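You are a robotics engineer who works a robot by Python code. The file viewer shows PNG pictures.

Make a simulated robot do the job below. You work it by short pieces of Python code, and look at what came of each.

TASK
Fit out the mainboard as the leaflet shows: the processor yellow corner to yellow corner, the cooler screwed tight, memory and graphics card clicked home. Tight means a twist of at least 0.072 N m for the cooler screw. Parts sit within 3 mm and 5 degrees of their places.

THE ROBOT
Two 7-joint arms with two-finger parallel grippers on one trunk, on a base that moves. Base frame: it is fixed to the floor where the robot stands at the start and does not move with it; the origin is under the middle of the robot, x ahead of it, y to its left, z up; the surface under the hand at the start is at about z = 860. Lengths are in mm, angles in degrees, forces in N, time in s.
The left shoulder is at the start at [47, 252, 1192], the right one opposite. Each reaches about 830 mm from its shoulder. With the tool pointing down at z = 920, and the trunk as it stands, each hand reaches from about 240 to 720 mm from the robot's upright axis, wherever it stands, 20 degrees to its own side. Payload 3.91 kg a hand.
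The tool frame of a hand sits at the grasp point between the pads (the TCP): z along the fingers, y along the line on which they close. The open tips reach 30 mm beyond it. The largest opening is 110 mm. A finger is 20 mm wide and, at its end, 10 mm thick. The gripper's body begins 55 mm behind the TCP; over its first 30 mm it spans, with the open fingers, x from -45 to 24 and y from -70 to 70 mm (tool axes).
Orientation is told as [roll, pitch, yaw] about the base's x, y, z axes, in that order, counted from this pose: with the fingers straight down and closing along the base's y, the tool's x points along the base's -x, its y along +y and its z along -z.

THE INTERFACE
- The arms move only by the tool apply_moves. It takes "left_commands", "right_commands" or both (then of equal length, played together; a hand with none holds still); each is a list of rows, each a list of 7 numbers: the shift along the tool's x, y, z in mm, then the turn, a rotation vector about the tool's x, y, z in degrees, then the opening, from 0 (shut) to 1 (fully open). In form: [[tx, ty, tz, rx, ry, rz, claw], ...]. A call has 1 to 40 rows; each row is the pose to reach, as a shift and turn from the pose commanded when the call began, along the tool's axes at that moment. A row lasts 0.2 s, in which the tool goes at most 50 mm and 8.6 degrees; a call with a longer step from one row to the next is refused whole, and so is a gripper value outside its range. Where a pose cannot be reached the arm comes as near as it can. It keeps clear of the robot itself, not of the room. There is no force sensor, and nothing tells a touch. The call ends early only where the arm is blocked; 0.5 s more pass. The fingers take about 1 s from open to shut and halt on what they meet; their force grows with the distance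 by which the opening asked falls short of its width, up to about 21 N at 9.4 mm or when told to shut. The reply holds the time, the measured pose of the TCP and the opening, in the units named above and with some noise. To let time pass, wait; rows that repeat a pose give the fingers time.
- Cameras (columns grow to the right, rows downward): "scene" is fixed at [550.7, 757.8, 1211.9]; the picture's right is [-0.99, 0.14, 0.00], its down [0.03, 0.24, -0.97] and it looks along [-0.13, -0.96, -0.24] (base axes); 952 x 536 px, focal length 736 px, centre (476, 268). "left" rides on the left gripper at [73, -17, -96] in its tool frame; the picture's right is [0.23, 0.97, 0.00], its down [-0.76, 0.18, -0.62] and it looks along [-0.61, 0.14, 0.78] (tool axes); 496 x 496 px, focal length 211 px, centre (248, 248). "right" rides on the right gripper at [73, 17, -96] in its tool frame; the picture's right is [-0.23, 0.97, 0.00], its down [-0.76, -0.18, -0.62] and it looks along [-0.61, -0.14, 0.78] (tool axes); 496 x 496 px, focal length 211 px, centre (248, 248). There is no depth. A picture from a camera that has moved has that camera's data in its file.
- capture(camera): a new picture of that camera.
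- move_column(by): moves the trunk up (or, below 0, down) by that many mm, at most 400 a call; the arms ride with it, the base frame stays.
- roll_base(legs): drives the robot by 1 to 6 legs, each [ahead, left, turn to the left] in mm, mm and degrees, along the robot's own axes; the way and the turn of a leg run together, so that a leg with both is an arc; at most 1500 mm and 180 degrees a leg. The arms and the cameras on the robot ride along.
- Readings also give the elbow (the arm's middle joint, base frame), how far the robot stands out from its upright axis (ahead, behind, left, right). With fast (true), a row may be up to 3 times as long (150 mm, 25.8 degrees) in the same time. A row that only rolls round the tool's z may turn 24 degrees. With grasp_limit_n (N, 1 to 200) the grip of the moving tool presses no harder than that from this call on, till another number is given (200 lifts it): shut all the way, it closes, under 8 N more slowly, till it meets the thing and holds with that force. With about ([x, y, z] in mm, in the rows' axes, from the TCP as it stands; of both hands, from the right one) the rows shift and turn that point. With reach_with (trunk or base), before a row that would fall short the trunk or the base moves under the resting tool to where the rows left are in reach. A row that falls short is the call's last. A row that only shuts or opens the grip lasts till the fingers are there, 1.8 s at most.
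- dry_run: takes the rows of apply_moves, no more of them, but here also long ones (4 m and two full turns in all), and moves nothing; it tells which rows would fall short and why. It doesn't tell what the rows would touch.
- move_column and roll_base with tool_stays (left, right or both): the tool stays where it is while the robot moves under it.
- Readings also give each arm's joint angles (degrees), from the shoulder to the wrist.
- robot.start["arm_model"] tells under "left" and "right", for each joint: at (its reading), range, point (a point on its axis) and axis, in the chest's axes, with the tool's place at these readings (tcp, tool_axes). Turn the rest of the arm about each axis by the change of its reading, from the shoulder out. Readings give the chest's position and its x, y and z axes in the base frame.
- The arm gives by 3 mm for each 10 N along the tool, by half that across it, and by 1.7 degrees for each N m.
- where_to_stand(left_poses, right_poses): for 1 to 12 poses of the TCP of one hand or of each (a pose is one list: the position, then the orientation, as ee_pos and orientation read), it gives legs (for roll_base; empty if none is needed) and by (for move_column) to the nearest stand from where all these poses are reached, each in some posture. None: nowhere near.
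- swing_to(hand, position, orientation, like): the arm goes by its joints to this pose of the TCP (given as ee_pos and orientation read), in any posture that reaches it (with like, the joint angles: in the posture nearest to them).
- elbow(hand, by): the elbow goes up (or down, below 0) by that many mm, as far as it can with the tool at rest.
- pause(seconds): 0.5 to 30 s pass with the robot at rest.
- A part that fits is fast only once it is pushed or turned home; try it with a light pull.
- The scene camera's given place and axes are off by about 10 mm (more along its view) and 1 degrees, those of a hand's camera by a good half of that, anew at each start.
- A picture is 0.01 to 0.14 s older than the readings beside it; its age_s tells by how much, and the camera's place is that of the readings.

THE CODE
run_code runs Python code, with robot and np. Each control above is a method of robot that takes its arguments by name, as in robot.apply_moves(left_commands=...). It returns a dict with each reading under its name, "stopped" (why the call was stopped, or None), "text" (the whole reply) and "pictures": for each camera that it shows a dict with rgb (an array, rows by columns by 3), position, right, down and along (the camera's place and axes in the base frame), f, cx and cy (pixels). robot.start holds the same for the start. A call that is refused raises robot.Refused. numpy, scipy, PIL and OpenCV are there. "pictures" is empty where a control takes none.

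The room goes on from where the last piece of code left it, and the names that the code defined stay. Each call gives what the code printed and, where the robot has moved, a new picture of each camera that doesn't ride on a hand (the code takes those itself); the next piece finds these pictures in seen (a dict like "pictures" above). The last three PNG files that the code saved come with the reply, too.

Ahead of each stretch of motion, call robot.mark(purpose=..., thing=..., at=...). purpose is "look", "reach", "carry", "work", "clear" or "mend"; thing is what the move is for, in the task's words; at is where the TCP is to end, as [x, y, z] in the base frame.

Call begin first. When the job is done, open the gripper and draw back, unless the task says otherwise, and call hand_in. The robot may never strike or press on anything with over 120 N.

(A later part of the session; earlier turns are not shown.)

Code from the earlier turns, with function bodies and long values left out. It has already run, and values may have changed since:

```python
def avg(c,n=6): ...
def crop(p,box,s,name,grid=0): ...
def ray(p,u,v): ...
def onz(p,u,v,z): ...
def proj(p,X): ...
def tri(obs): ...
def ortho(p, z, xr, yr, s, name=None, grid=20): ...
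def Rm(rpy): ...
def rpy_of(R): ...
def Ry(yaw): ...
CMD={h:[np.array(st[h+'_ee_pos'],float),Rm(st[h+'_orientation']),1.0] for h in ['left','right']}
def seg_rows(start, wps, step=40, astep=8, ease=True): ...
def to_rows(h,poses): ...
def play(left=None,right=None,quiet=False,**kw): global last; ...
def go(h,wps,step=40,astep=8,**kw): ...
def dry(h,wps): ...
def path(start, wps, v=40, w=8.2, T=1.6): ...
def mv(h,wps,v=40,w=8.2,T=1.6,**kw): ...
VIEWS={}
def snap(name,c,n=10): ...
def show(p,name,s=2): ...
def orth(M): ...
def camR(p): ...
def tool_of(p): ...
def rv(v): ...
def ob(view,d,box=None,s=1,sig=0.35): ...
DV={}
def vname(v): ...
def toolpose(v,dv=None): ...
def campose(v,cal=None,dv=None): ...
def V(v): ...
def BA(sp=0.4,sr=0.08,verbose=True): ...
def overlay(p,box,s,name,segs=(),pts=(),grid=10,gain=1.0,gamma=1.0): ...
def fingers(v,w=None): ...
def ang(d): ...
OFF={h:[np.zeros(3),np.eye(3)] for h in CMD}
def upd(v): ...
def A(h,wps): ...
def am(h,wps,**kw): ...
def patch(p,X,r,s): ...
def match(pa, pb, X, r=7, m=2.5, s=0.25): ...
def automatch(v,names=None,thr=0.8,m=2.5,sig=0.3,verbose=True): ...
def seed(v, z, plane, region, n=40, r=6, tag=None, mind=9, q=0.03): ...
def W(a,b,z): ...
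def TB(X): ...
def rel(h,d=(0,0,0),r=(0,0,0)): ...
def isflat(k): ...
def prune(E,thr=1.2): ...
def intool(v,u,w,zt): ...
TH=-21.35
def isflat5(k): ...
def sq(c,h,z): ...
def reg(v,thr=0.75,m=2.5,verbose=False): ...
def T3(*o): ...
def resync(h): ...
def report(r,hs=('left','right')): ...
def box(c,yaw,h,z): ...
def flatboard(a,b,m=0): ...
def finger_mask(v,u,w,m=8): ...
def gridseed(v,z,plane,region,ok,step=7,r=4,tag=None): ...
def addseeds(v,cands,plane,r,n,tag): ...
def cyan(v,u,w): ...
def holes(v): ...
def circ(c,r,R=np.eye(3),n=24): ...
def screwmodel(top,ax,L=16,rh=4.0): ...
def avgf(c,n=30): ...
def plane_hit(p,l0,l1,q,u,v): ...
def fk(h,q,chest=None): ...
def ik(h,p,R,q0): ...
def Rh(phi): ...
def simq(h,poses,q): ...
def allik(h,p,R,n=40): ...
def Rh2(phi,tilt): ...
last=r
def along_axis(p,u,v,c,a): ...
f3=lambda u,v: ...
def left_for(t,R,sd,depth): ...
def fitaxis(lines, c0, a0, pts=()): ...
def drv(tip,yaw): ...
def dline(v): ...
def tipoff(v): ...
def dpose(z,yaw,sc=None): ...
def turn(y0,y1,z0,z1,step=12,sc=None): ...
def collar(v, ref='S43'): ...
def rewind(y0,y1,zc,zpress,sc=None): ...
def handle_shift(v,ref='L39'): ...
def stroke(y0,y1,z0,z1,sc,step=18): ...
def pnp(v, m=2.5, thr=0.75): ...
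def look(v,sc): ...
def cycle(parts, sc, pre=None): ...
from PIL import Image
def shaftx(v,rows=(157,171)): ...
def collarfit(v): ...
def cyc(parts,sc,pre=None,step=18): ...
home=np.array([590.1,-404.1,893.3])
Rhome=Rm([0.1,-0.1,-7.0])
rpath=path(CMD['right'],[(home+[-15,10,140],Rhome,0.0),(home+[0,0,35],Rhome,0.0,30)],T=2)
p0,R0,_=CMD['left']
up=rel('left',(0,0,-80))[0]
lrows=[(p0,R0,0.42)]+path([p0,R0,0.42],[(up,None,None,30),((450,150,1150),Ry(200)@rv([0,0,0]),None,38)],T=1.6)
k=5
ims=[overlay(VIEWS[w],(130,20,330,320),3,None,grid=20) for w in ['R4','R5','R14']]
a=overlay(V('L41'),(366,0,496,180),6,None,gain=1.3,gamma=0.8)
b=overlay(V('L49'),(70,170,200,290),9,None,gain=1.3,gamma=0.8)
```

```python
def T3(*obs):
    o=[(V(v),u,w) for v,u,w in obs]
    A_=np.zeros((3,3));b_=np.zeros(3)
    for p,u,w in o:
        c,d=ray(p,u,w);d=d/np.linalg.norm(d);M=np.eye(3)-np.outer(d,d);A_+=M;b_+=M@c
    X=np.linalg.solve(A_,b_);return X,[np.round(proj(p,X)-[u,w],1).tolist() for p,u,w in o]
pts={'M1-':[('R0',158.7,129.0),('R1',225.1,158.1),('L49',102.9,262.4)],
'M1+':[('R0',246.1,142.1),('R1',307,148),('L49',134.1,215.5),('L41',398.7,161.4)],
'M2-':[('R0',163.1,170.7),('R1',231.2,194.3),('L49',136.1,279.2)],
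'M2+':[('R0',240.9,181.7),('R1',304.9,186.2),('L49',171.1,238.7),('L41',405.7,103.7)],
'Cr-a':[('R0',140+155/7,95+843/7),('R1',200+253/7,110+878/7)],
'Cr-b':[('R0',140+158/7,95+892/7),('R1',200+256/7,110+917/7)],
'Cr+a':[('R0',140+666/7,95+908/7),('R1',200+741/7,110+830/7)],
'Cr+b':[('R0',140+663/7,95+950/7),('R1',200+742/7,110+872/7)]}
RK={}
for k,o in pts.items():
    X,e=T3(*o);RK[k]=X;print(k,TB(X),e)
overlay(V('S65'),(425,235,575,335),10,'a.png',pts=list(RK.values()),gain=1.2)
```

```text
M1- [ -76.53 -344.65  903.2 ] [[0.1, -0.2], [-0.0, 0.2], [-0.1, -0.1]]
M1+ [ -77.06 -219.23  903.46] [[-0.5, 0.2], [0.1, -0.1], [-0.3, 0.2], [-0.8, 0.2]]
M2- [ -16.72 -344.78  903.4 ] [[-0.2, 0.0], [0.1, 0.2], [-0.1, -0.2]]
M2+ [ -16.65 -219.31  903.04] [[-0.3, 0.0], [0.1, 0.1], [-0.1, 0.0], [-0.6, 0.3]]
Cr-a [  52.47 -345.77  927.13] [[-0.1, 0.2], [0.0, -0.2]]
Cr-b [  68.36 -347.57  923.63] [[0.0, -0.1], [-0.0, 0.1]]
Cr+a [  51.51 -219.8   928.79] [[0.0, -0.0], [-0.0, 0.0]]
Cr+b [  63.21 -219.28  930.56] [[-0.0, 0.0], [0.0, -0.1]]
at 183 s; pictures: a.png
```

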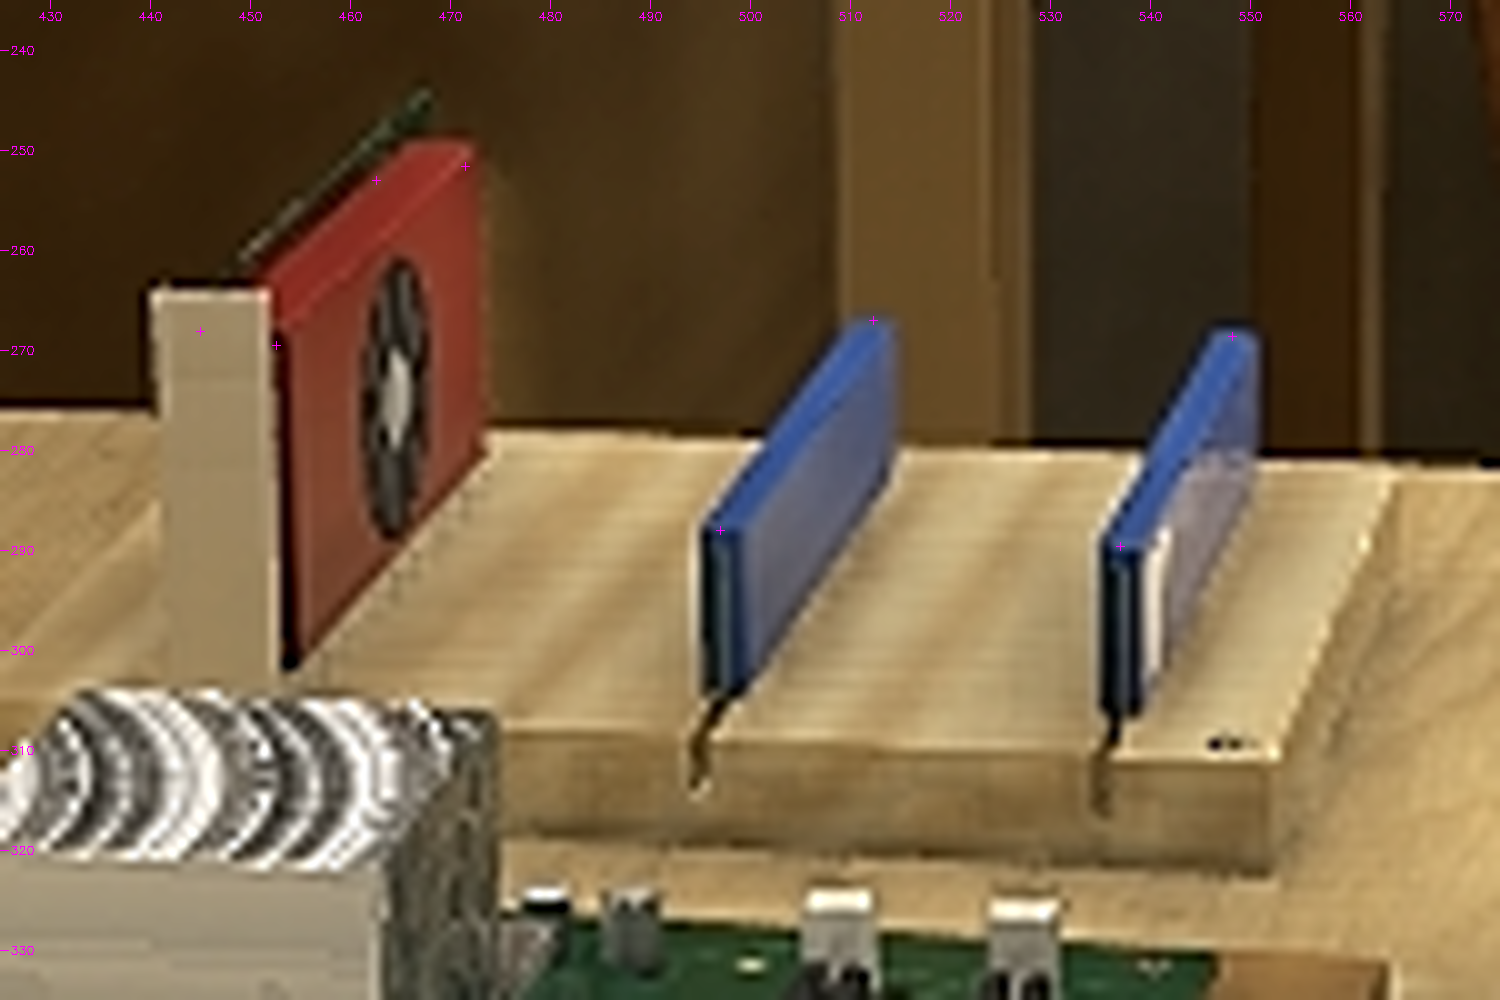

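```python
YA=TH+90; YB=TH-90
print(TH)
q=last['right_joint angles']
rows2=path([home,Rhome,0.42],[(home+[0,0,60],Rhome,None,30),(W(120,-262,1010),Ry(15),0.3),(W(0,-282,1000),Ry(YA-8),0.25),(W(-16.7,-282,950),Ry(YA),0.25,25)],T=2)
sq=simq('right',rows2,q);print(sq[[0,len(sq)//2,-1]].round(0),len(rows2))
print([TB(p).round(0).tolist() for p,R,g in rows2])
rows3=path([W(-16.7,-282,918),Ry(YA),0],[(W(-16.7,-282,985),Ry(YA),0),(W(-40,-160,1000),Ry(TH),0),(W(-62,-1,960),Ry(YB),0),(W(-62,-1,930),Ry(YB),0)])
s3=simq('right',rows3,sq[-1,:7]);print(s3[::4].round(0),s3[-1].round(0))
print([(j['range']) for j in robot.start['arm_model']['right']['joints']] if 'joints' in robot.start['arm_model']['right'] else robot.start['arm_model']['right'])
```

```text
-21.35
[[ 97.  24. -79.  52.  77. -86.  20.   0.]
 [101.  49. -76. 102.  85. -98.   6.   0.]
 [ 94.  60. -80. 123.  81. -91. -21.   0.]] 15
[[218.0, -232.0, 901.0], [218.0, -232.0, 922.0], [210.0, -234.0, 948.0], [188.0, -241.0, 970.0], [156.0, -251.0, 989.0], [126.0, -259.0, 1003.0], [101.0, -265.0, 1008.0], [80.0, -269.0, 1007.0], [59.0, -272.0, 1005.0], [38.0, -276.0, 1003.0], [17.0, -279.0, 1001.0], [1.0, -281.0, 991.0], [-9.0, -282.0, 973.0], [-15.0, -282.0, 956.0], [-17.0, -282.0, 950.0]]
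[[  92.   60.  -81.  123.   78.  -89.  -21.    0.]
 [  98.   56.  -77.  124.   85.  -96.    5.    0.]
 [  98.   48.  -77.  124.   85.  -98.   45.    0.]
 [  99.   40.  -77.  123.   85. -100.   84.    0.]
 [  97.   30.  -78.  119.   82. -100.  122.    0.]
 [  95.   19.  -79.  112.   78. -101.  158.    0.]
 [  73.    6.  -61.  103.   55. -115.  172.   14.]] [  71.    6.  -61.  103.   53. -115.  172.   11.]
{'at': [4.06, 122.75, 36.11, 132.66, 123.7, -80.12, 54.78], 'range': [[-66.0, 170.0], [-23.0, 147.0], [-147.0, 147.0], [2.0, 144.0], [-164.0, 164.0], [-115.0, 115.0], [-172.0, 172.0]], 'point': [[20.0, -182.0, 0.0], [20.0, -252.0, 0.0], [16.2, -336.0, 53.9], [30.4, -522.3, 196.1], [103.5, -455.3, 223.2], [227.3, -287.3, 231.5], [246.7, -287.3, 180.1]], 'axis': [[0.0, -1.0, 0.0], [-0.9975, 0.0, -0.0708], [-0.0383, -0.8411, 0.5396], [-0.636, 0.437, 0.6361], [0.5928, 0.8044, 0.04], [0.7639, -0.5773, 0.2883], [0.3529, -0.0002, -0.9356]], 'slides': [False, False, False, False, False, False, False], 'tcp': [294.4, -287.3, 53.8], 'tool_axes': [[-0.9356, 0.0007, -0.3529], [0.0008, 1.0, 0.0001], [0.3529, -0.0002, -0.9356]]}
at 183 s; pictures: none, as the robot has not moved
```

```python
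robot.mark(purpose='carry',thing='screwdriver back to its place',at=home.tolist())
hm=home+[0,0,0.3]
rows=path(CMD['right'],[(hm+[0,0,6],Rhome,0.0,16),(hm,Rhome,0.0,5)],T=1.2)
rows+=[(hm,Rhome,0.42)]
r=play(right=rows)
snap('R15','right',6)
rows2=path(CMD['right'],[(home+[0,0,60],Rhome,None,30),(W(120,-262,1010),Ry(-40),0.3),(W(0,-282,1000),Ry(YB+8),0.25),(W(-16.7,-282,955),Ry(YB),0.25,25)],T=2)
sq=simq('right',rows2,r['right_joint angles']);print(sq[::3].round(0),sq[-1].round(0),len(rows2))
overlay(V('R15'),(0,0,496,330),2,'a.png',grid=0)
```

```text
right meas [589.8, -404.7, 893.0] [0.0, 0.0, -7.0] w 46.8 | meas-cmd [-0.3 -0.6 -0.6] | q [95.8, 23.6, -79.0, 51.9, 76.2, -85.4, 19.6]
t 184.3 stopped: None
  ! right joints allow a turn about the tool's z of: [150.0, -190.0]
[[  96.   24.  -79.   52.   76.  -86.   20.    0.]
 [ 100.   30.  -77.   66.   79.  -93.   34.    0.]
 [ 100.   42.  -73.   89.   82.  -99.   69.    0.]
 [  98.   49.  -72.  102.   83. -100.  100.    0.]
 [  95.   54.  -70.  113.   84. -100.  129.    0.]
 [  91.   59.  -71.  122.   82.  -97.  154.    0.]] [ 88.  59. -72. 123.  80. -95. 158.   0.] 18
at 184 s; pictures: scene, a.png
```

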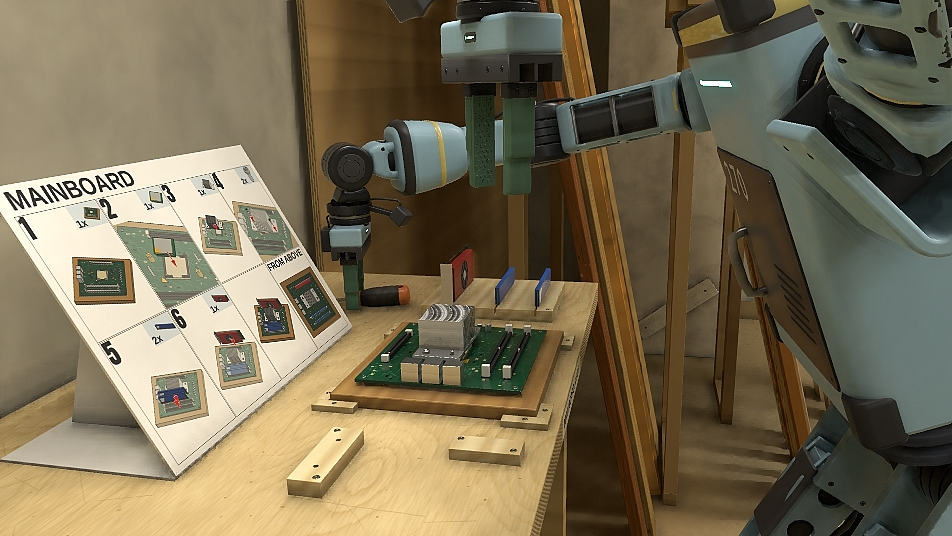

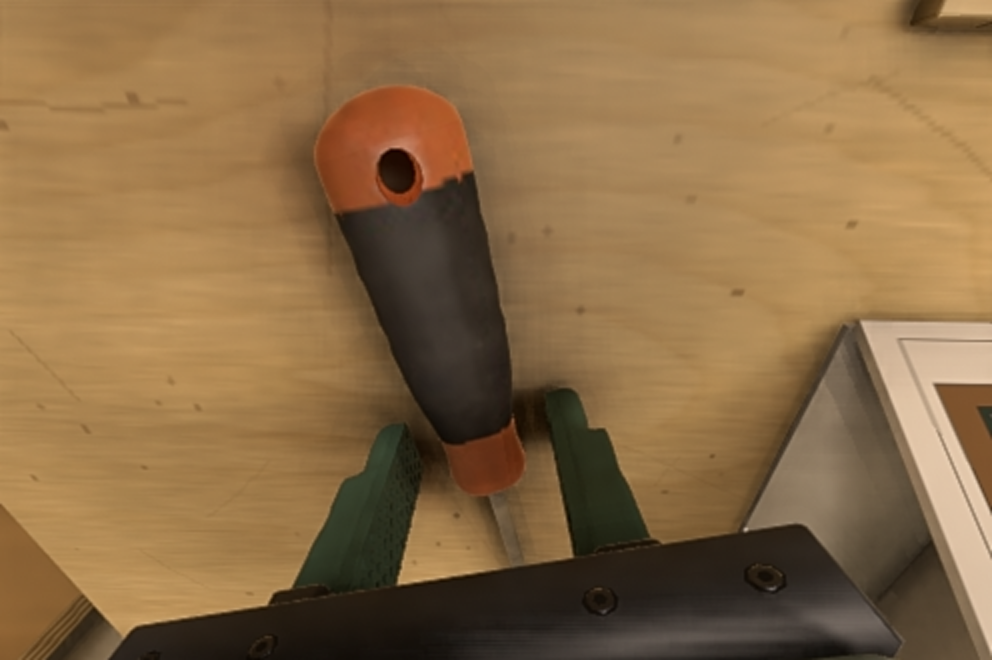

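```python
robot.mark(purpose='reach',thing='memory stick (middle of the rack)',at=W(-16.7,-282,918).tolist())
r=play(right=rows2)
snap('R16','right',12);snap('S66','scene',10)
def stickbox(c,ax=None,top=903.3,L=125.4,T=7.0,H=25):
    a,b=c;P=lambda da,db,z:W(a+da,b+db,z)
    return [[P(-T/2,-L/2,top),P(T/2,-L/2,top),P(T/2,L/2,top),P(-T/2,L/2,top),P(-T/2,-L/2,top)]]
overlay(V('R16'),(100,0,400,320),4,'a.png',segs=stickbox((-16.7,-282))+stickbox((-76.8,-282))+fingers('R16'),grid=20)
```

```text
right meas [354.2, -365.9, 956.4] [0.0, -0.2, -111.4] w 27.6 | meas-cmd [ 1.25 -0.42  1.4 ] | q [88.5, 59.2, -72.5, 123.5, 79.6, -94.7, 158.6]
t 188.3 stopped: None
  ! right joints allow a turn about the tool's z of: [10.0, -330.0]
at 188 s; pictures: scene, a.png
```

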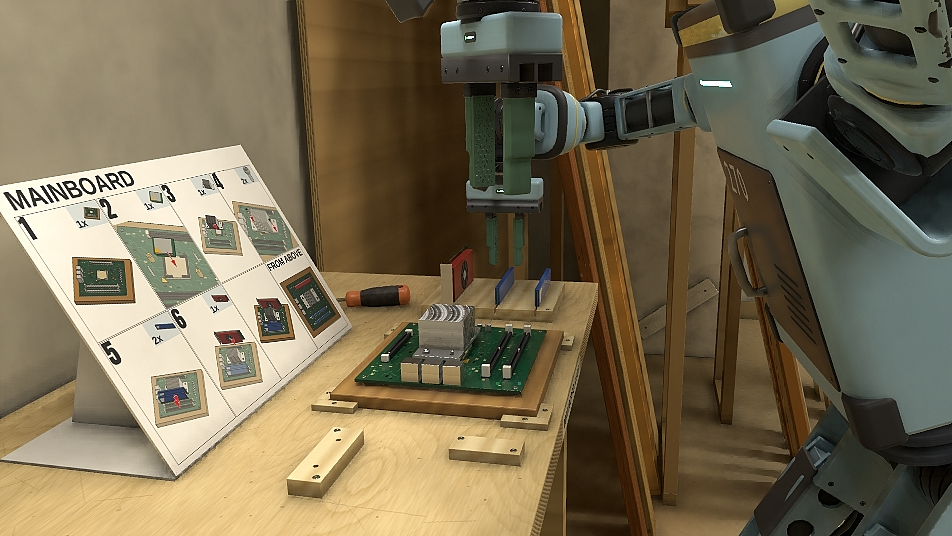

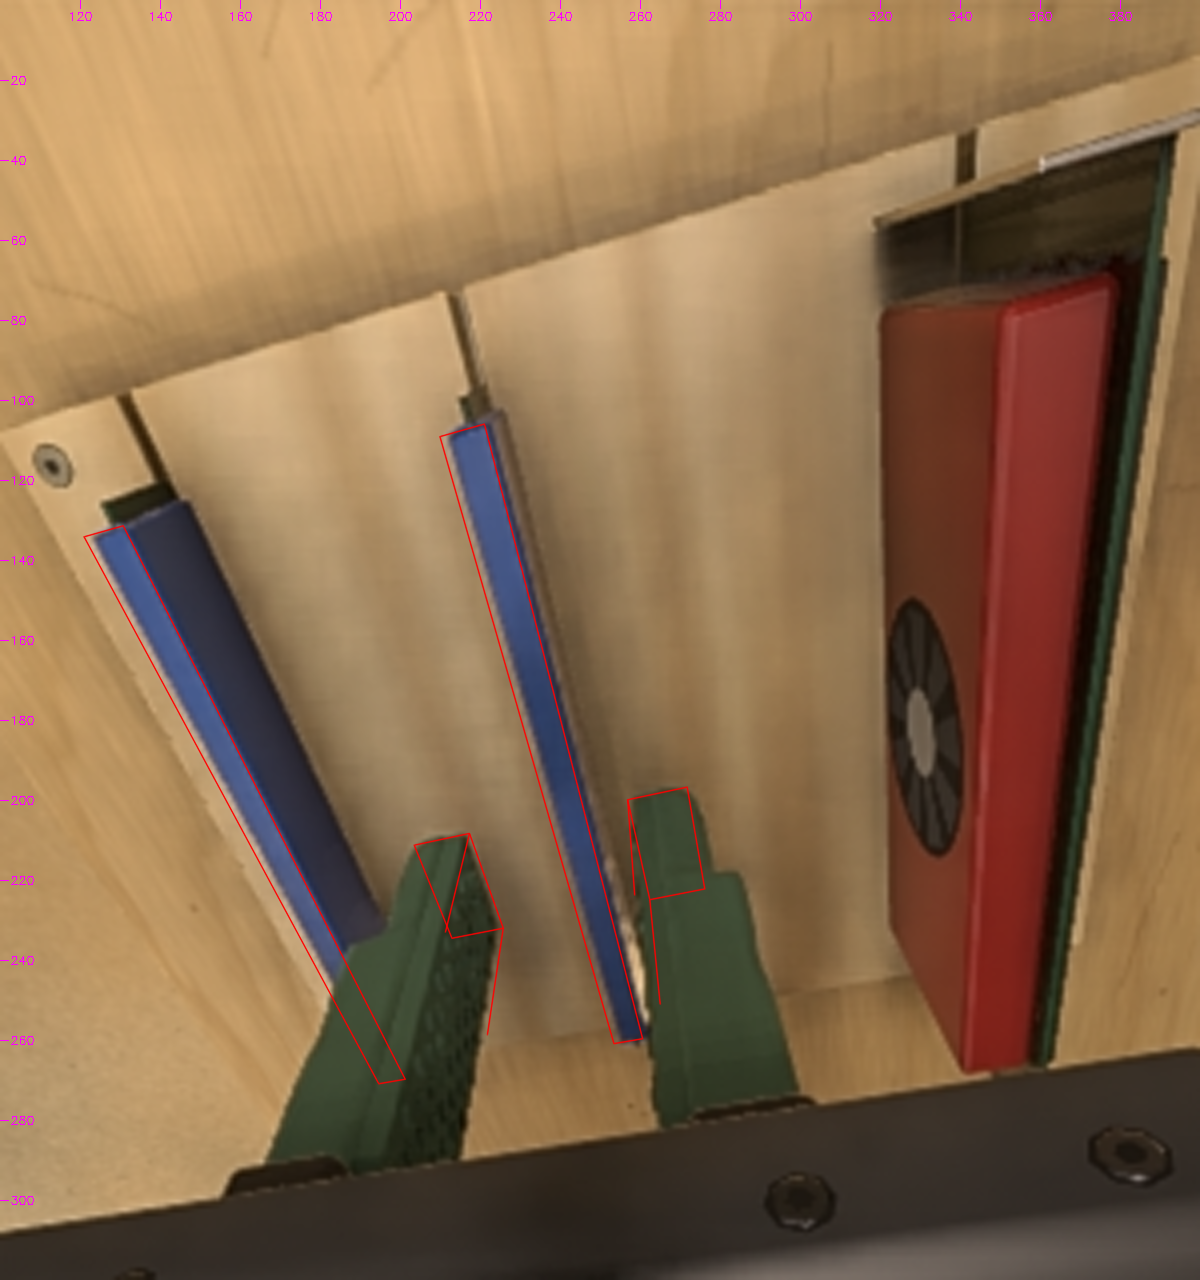

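```python
sg=stickbox((-16.7,-282))
a=overlay(V('R16'),(198,88,238,128),20,None,segs=sg,grid=5);b=overlay(V('R16'),(236,230,276,270),20,None,segs=sg,grid=5,gain=1.4)
Image.fromarray(np.hstack([a,b])).save('a.png')
```

```text
at 188 s; pictures: a.png
```

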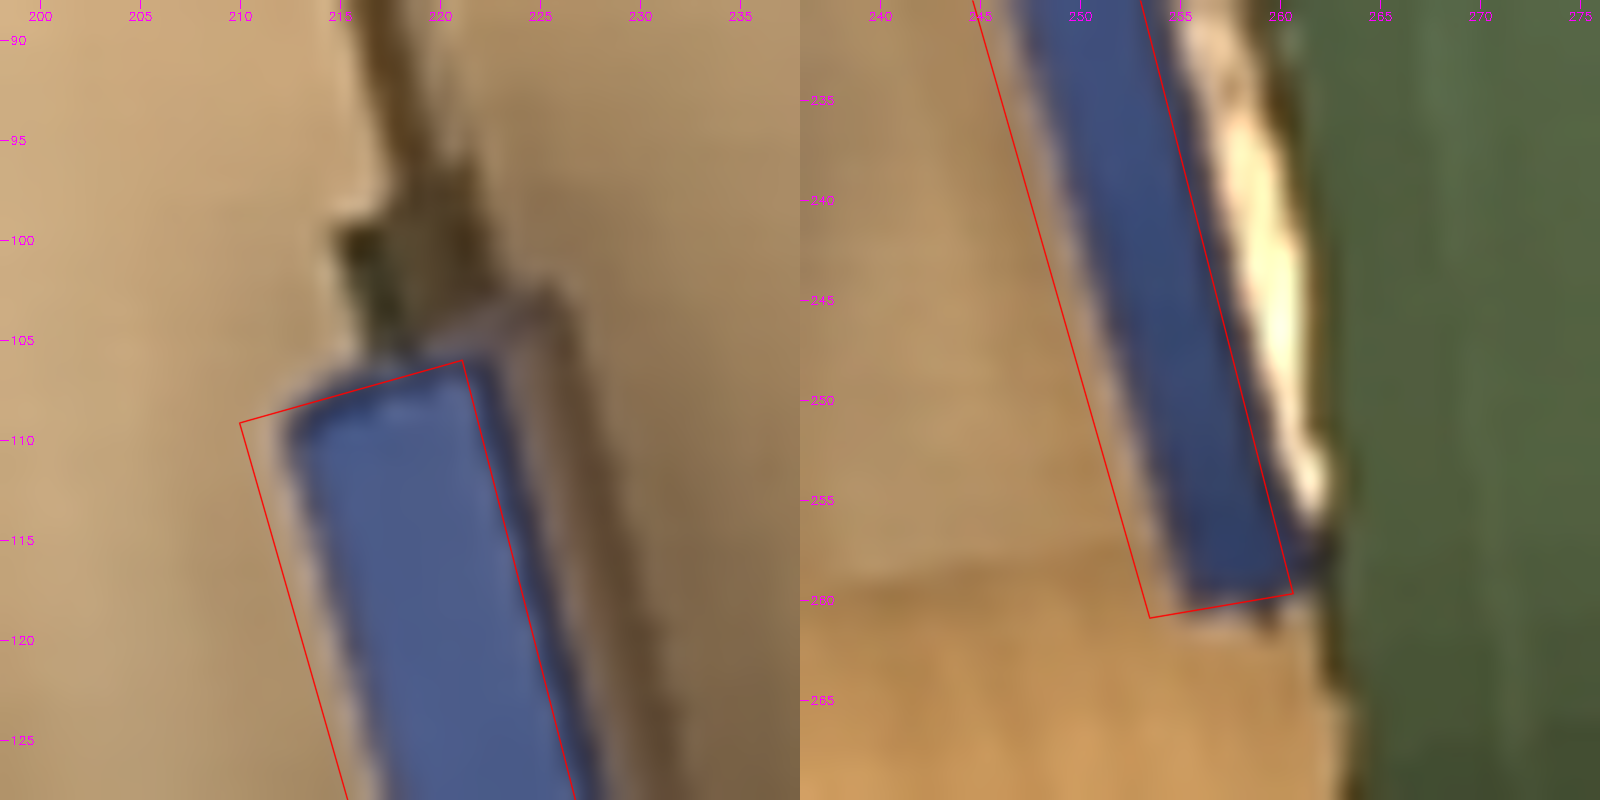

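```python
t,R=toolpose('R16');zt=t[2]-903.3
c=[intool('R16',*u,zt) for u in [(212.0,108.6),(222.8,105.6),(255.0,260.7),(261.5,259.7)]]
print(np.array(c),zt)
n_=(c[0]+c[1])/2;f_=(c[2]+c[3])/2;cen=(n_+f_)/2;ang=np.degrees(np.arctan2(n_[1]-f_[1],n_[0]-f_[0]));print(cen,ang,np.linalg.norm(n_-f_),TB(t+R@cen))
p,Rg=rel('right',(cen[0],cen[1],cen[2]-15),(0,0,ang))
Rg=Ry(rpy_of(Rg)[2]);print(TB(p),rpy_of(Rg))
rows=path(CMD['right'],[(p+[0,0,18],Rg,0.22,16),(p,Rg,0.18,12)],T=1.3)
r=play(right=rows)
snap('R17','right',12)
overlay(V('R17'),(150,40,330,300),4,'a.png',segs=fingers('R17'),grid=20)
```

```text
[[ 64.09  -2.    51.29]
 [ 64.06   4.77  51.29]
 [-61.3   -1.92  51.29]
 [-61.45   4.39  51.29]] 51.29292240942823
[ 1.35  1.31 51.29] 0.06820717252618731 125.44957448486453 [ -15.56 -282.05  903.3 ]
[ -15.39 -280.65  918.71] [   0.      0.   -111.42]
right meas [353.7, -365.3, 918.6] [-0.1, -0.2, -111.3] w 19.2 | meas-cmd [-0.95 -0.6  -0.11] | q [84.5, 58.5, -74.4, 121.7, 74.9, -91.2, 157.6]
t 189.9 stopped: None
  ! right joints allow a turn about the tool's z of: [10.0, -330.0]
at 190 s; pictures: scene, a.png
```

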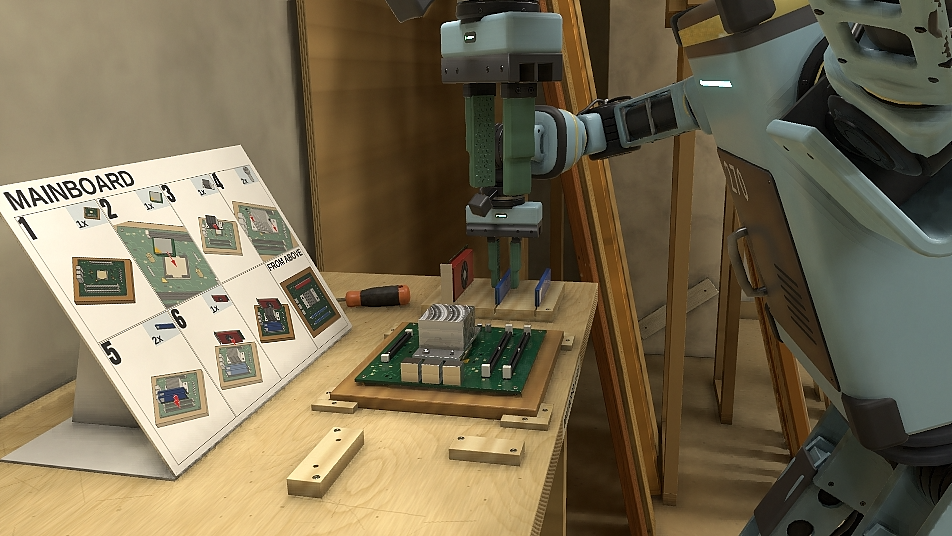

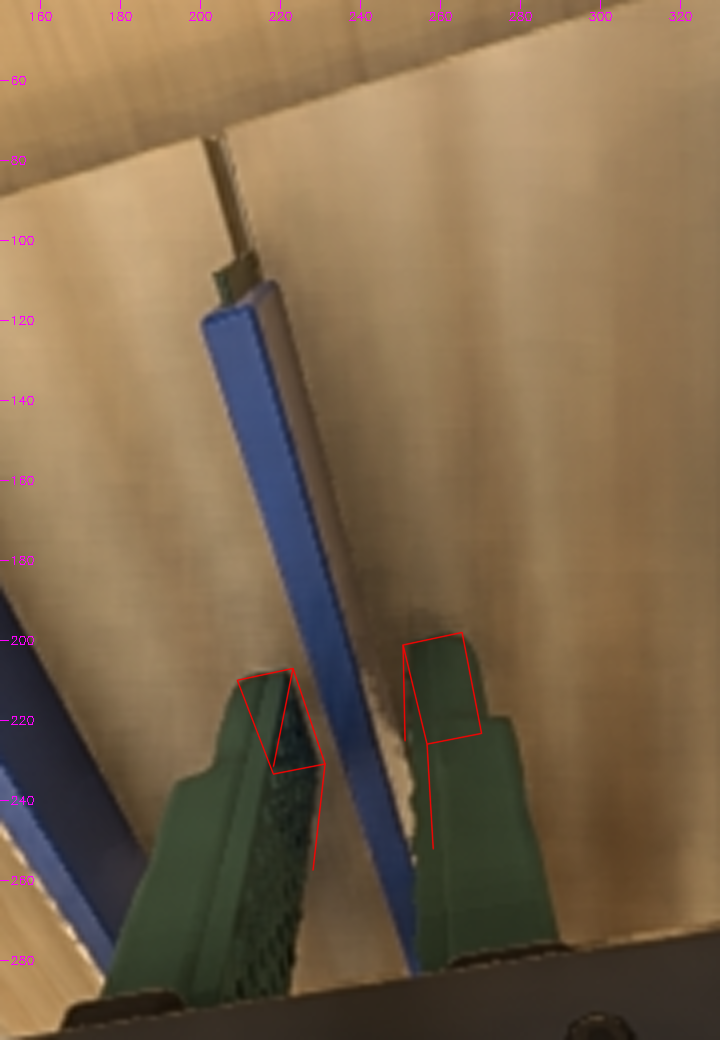

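```python
t,R=toolpose('R17');zt=t[2]-903.3
c=[intool('R17',*u,zt) for u in [(200.3,119.8),(213.5,116.2)]];print(np.array(c))
dy=float((c[0][1]+c[1][1])/2)
p,Rg=rel('right',(0,dy*0.7,0))
r=play(right=[(p,Rg,0.10),(p,Rg,0.0)])
snap('R18','right',10)
assert 3<r['right_gripper_width']<9
robot.mark(purpose='carry',thing='memory stick to its slot',at=W(-62.3,-1.4,932).tolist())
rows=path(CMD['right'],[(p+[0,0,14],Rg,0.0,12),(p+[0,0,70],Rg,0.0,32),(W(-45,-130,992),Ry(TH+10),0.0)],T=1.8)
r=play(right=rows)
snap('R19','right',12);snap('S67','scene',16);snap('L65','left',10)
t,R=toolpose('R19');u=proj(V('S67'),t+R@[0,0,30]).astype(int);print(u)
overlay(V('S67'),(u[0]-65,u[1]-30,u[0]+65,u[1]+30),14,'a.png',gain=1.2)
overlay(V('R19'),(0,0,496,330),2,'b.png',grid=0)
```

```text
[[62.93 -3.1  15.28]
 [62.9   3.42 15.28]]
right meas [353.8, -365.4, 918.6] [-0.1, -0.2, -111.3] w 5.9 | meas-cmd [-0.96 -0.66 -0.11] | q [84.5, 58.5, -74.4, 121.7, 75.0, -91.2, 157.6]
t 190.9 stopped: None
  ! right joints allow a turn about the tool's z of: [10.0, -330.0]
right meas [382.1, -213.4, 991.6] [0.0, 0.1, -11.3] w 5.9 | meas-cmd [ 0.17  0.2  -0.4 ] | q [97.8, 33.6, -77.3, 120.6, 83.4, -100.0, 81.6]
t 194.8 stopped: None
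  ! right joints allow a turn about the tool's z of: [90.0, -250.0]
[503 265]
at 195 s; pictures: scene, a.png, b.png
```

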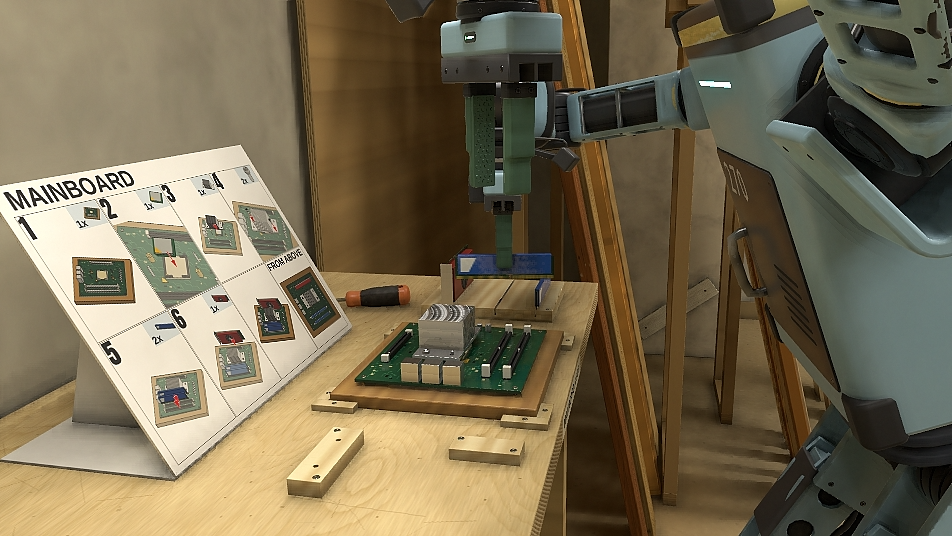

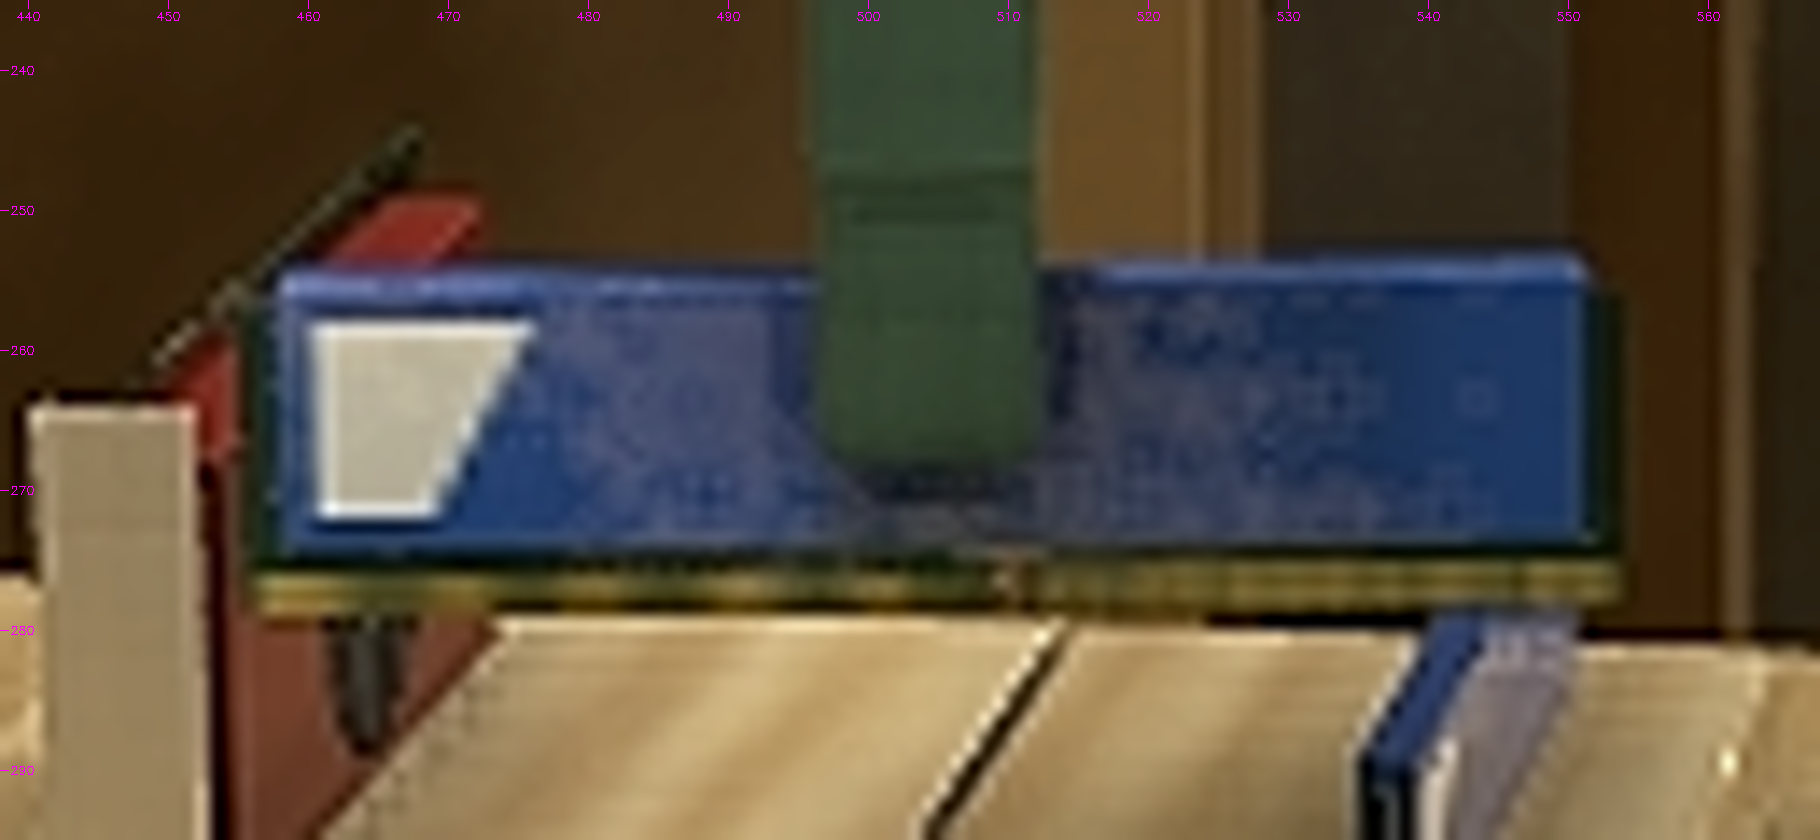

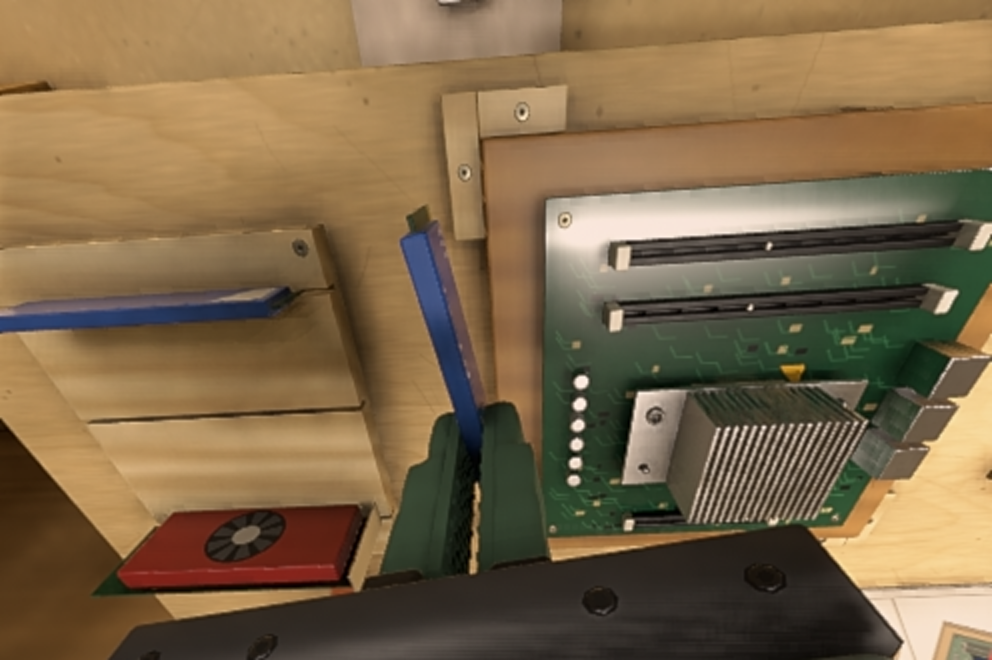

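```python
print(pnp('R19'),DV['R19']);upd('R19')
t,R=toolpose('R19')
def on_tool_plane(v,u,w,tv,y=0.0):
    t,R=toolpose(tv);o,d=ray(V(v),u,w);o=R.T@(o-t);d=R.T@d;return o+d*(y-o[1])/d[1]
for nm,u,w,y in [('bl',455.7,279.0,.6),('br',553.9,278.0,.6),('notch',510.2,278.5,.6),('tl',457.8,256.0,3.3),('tr',551.3,255.0,3.3),('sbl',458.2,274.4,3.3),('sbr',551.6,273.7,3.3),('ftip',504.3,268.2,13),('fl',496.2,260,13),('fr',512.2,260,13)]:
    print(nm,on_tool_plane('S67',u,w,'R19',y))
def slotsegs(a,b0=-1.4):
    return [[W(a,b0-66.7,889),W(a,b0+66.7,889)]]
pts=[W(a,b,897.8) for a in (-62.3,-86.3) for b in (68.4,-71.2)]+[W(a,-9,889.3) for a in(-62.3,-86.3)]
a=overlay(V('R19'),(295,105,345,175),14,None,pts=pts,gain=1.3,gamma=0.75);b=overlay(V('R19'),(446,100,496,170),14,None,pts=pts,gain=1.3,gamma=0.75)
c=overlay(V('R19'),(362,102,398,172),14,None,pts=pts,gain=1.3,gamma=0.75)
Image.fromarray(np.hstack([a,c,b])).save('a.png')
overlay(V('R19'),(190,95,240,145),18,'b.png',grid=5)
```

```text
(27, 0.10655196551874724) [-0.27  0.22  0.2   0.01 -0.    0.04]
R19 true [ 382.2  -213.84  991.28] [ -0.07   0.12 -11.29] off [ 0.27 -0.24 -0.72] [-0.04  0.13  0.06]
bl [-65.42   0.6   48.14]
br [67.96  0.6  47.65]
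notch [ 8.87  0.6  47.94]
tl [-61.4    3.3   15.22]
tr [64.22  3.3  14.94]
sbl [-61.59   3.3   40.93]
sbr [64.72  3.3  40.87]
ftip [ 1.29 13.   30.19]
fl [-9.36 13.   18.8 ]
fr [11.95 13.   18.98]
at 195 s; pictures: a.png, b.png
```

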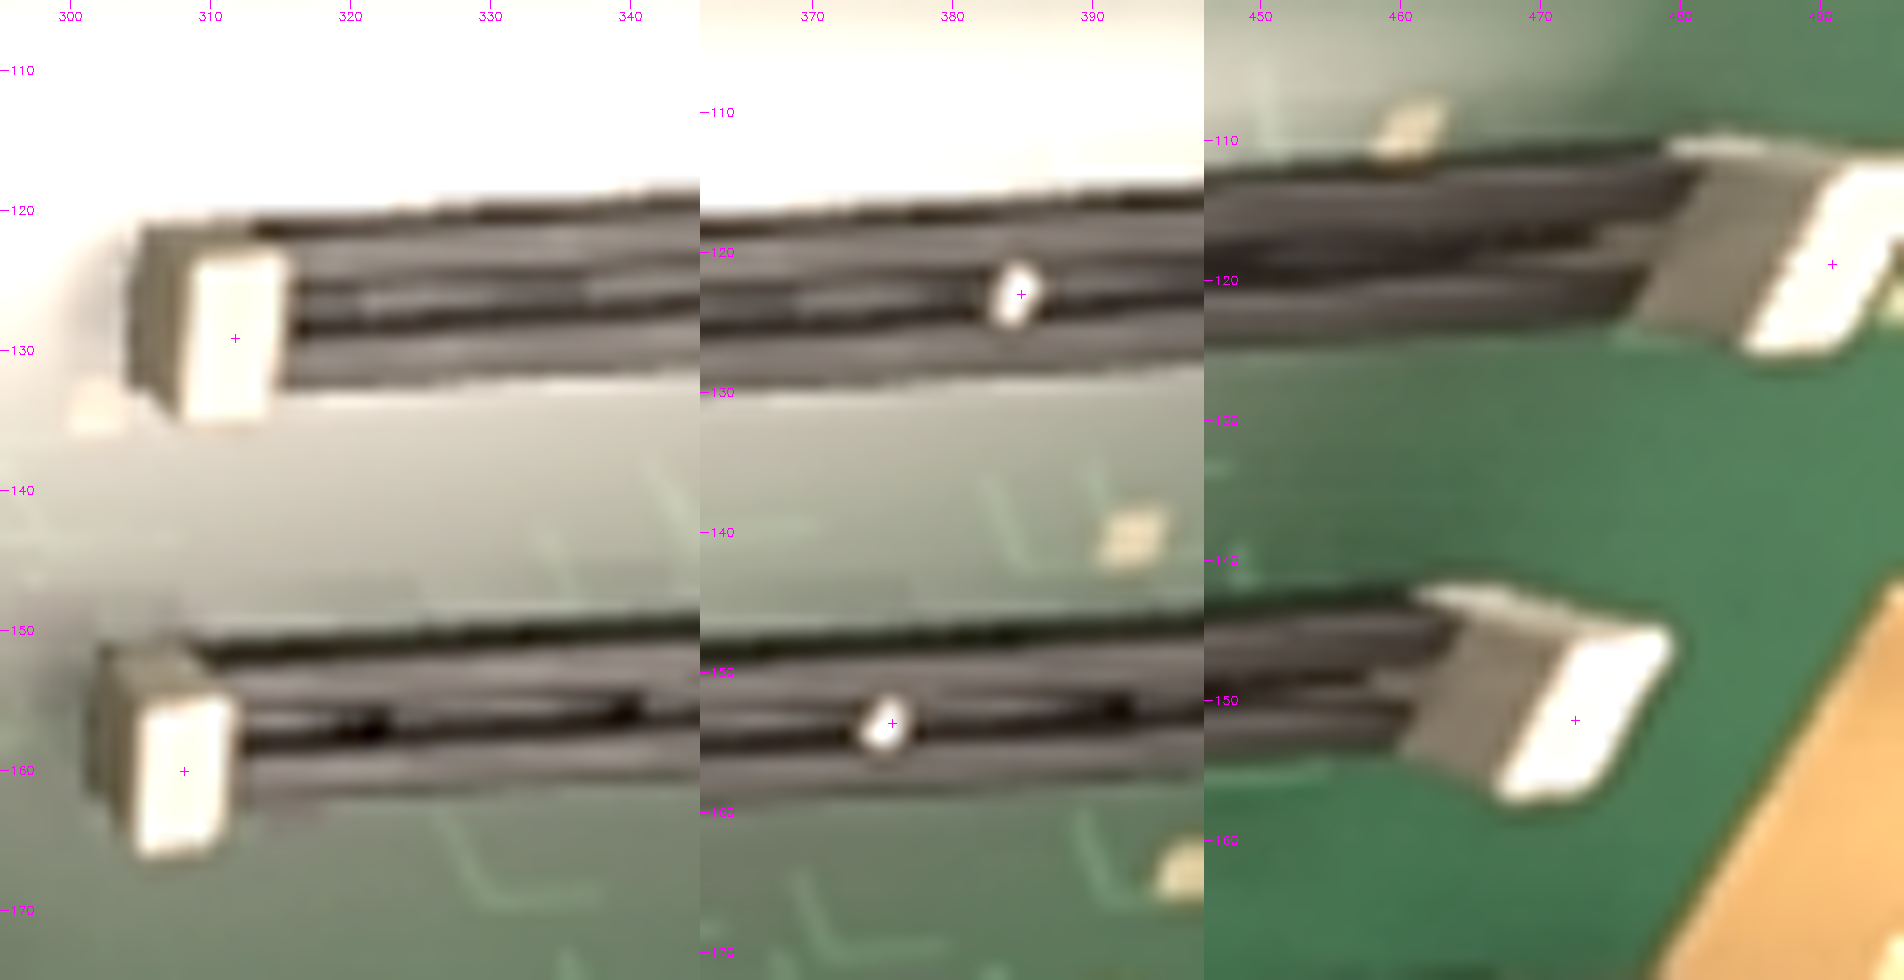

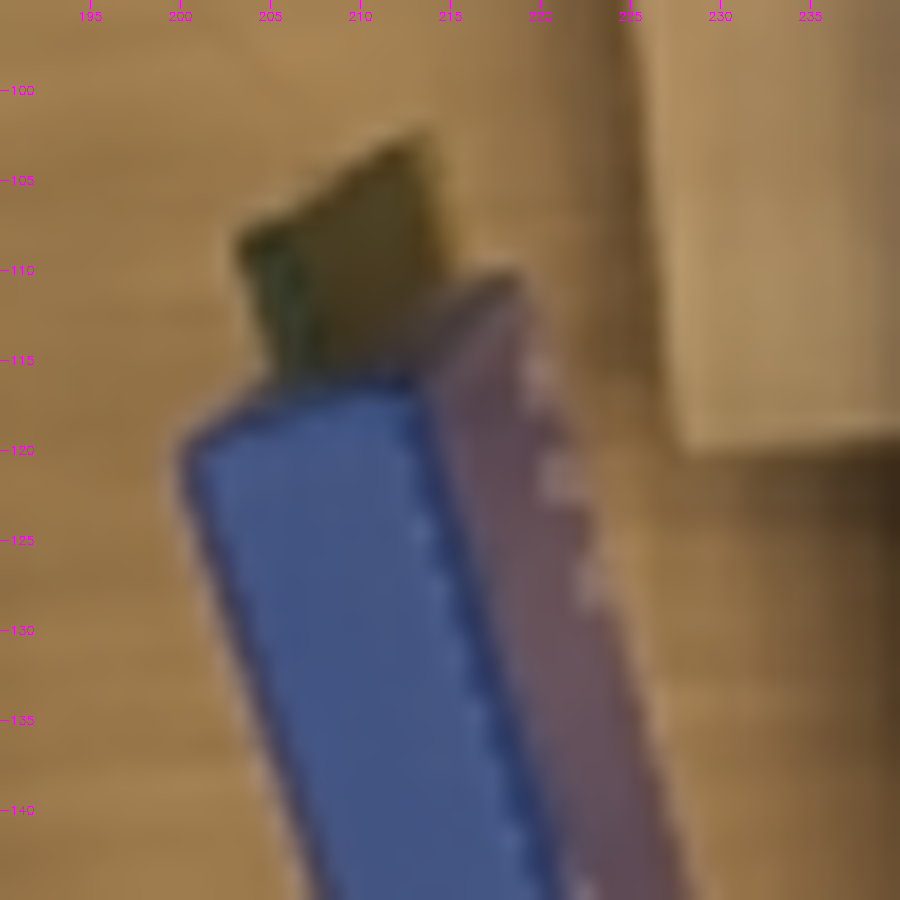

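```python
print(intool('R19',213.8,102.0,47.9),intool('R19',203.0,108.3,16.5),intool('R19',199.8,119.3,15.1),intool('R19',213.5,115.9,15.1),intool('R19',219.2,109.8,40.9))
OFF['right']=[np.array([-0.3,-0.4,-0.3]),OFF['right'][1]]
r=am('right',[(W(-62.3,-8,986),Ry(YA),0.0),(W(-62.3,-1.4,960),Ry(YA),0.0,20),(W(-62.3,-1.4,950),Ry(YA),0.0,8)],T=1.8)
snap('R20','right',14);snap('S68','scene',12)
print(pnp('R20'),DV['R20']);upd('R20')
def stick_segs(v,dx=0,dy=0,dz=0):
    t,R=toolpose(v);P=lambda x,y,z:t+R@np.array([x+dx,y+dy,z+dz])
    return [[P(66.7,.63,16.5),P(66.7,.63,47.9),P(-66.7,.63,47.9)],[P(-62.7,3.3,15.1),P(62.7,3.3,15.1),P(62.7,-3.3,15.1),P(-62.7,-3.3,15.1)]]
def slot_segs(a):
    out=[([W(a,-68.6,889),W(a,65.8,889)],(0,255,255))]
    for b in (68.4,-71.2): out.append(([W(a+da,b+db,897.8) for da,db in [(-5,-2.6),(5,-2.6),(5,2.6),(-5,2.6),(-5,-2.6)]],(0,255,255)))
    return out
overlay(V('R20'),(130,50,330,300),4,'a.png',segs=stick_segs('R20')+slot_segs(-62.3)+slot_segs(-86.3),grid=20)
overlay(V('R20'),(190,80,250,135),17,'b.png',segs=stick_segs('R20')+slot_segs(-62.3)+slot_segs(-86.3),grid=5)
overlay(V('S68'),(465,285,545,385),10,'c.png',grid=10,gain=1.2)
```

```text
[67.06  0.6  47.9 ] [66.87 -0.5  16.5 ] [63.18 -3.22 15.1 ] [63.03  3.49 15.1 ] [63.16  3.4  40.9 ]
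right meas [414.0, -86.7, 950.5] [-0.2, -0.2, 68.6] w 5.9 | meas-cmd [1.07 0.43 0.2 ] | q [98.0, 11.7, -85.7, 105.5, 78.2, -94.7, 9.2]
t 197.9 stopped: None
  ! right joints allow a turn about the tool's z of: [170.0, -180.0]
(33, 0.101045658914515) [ 0.73  0.63  0.42  0.01 -0.03 -0.04]
R20 true [412.58 -86.27 949.71] [-0.13 -0.15 68.63] off [-0.35  0.86 -0.59] [ 0.05 -0.05  0.04]
at 198 s; pictures: scene, a.png, b.png, c.png
```

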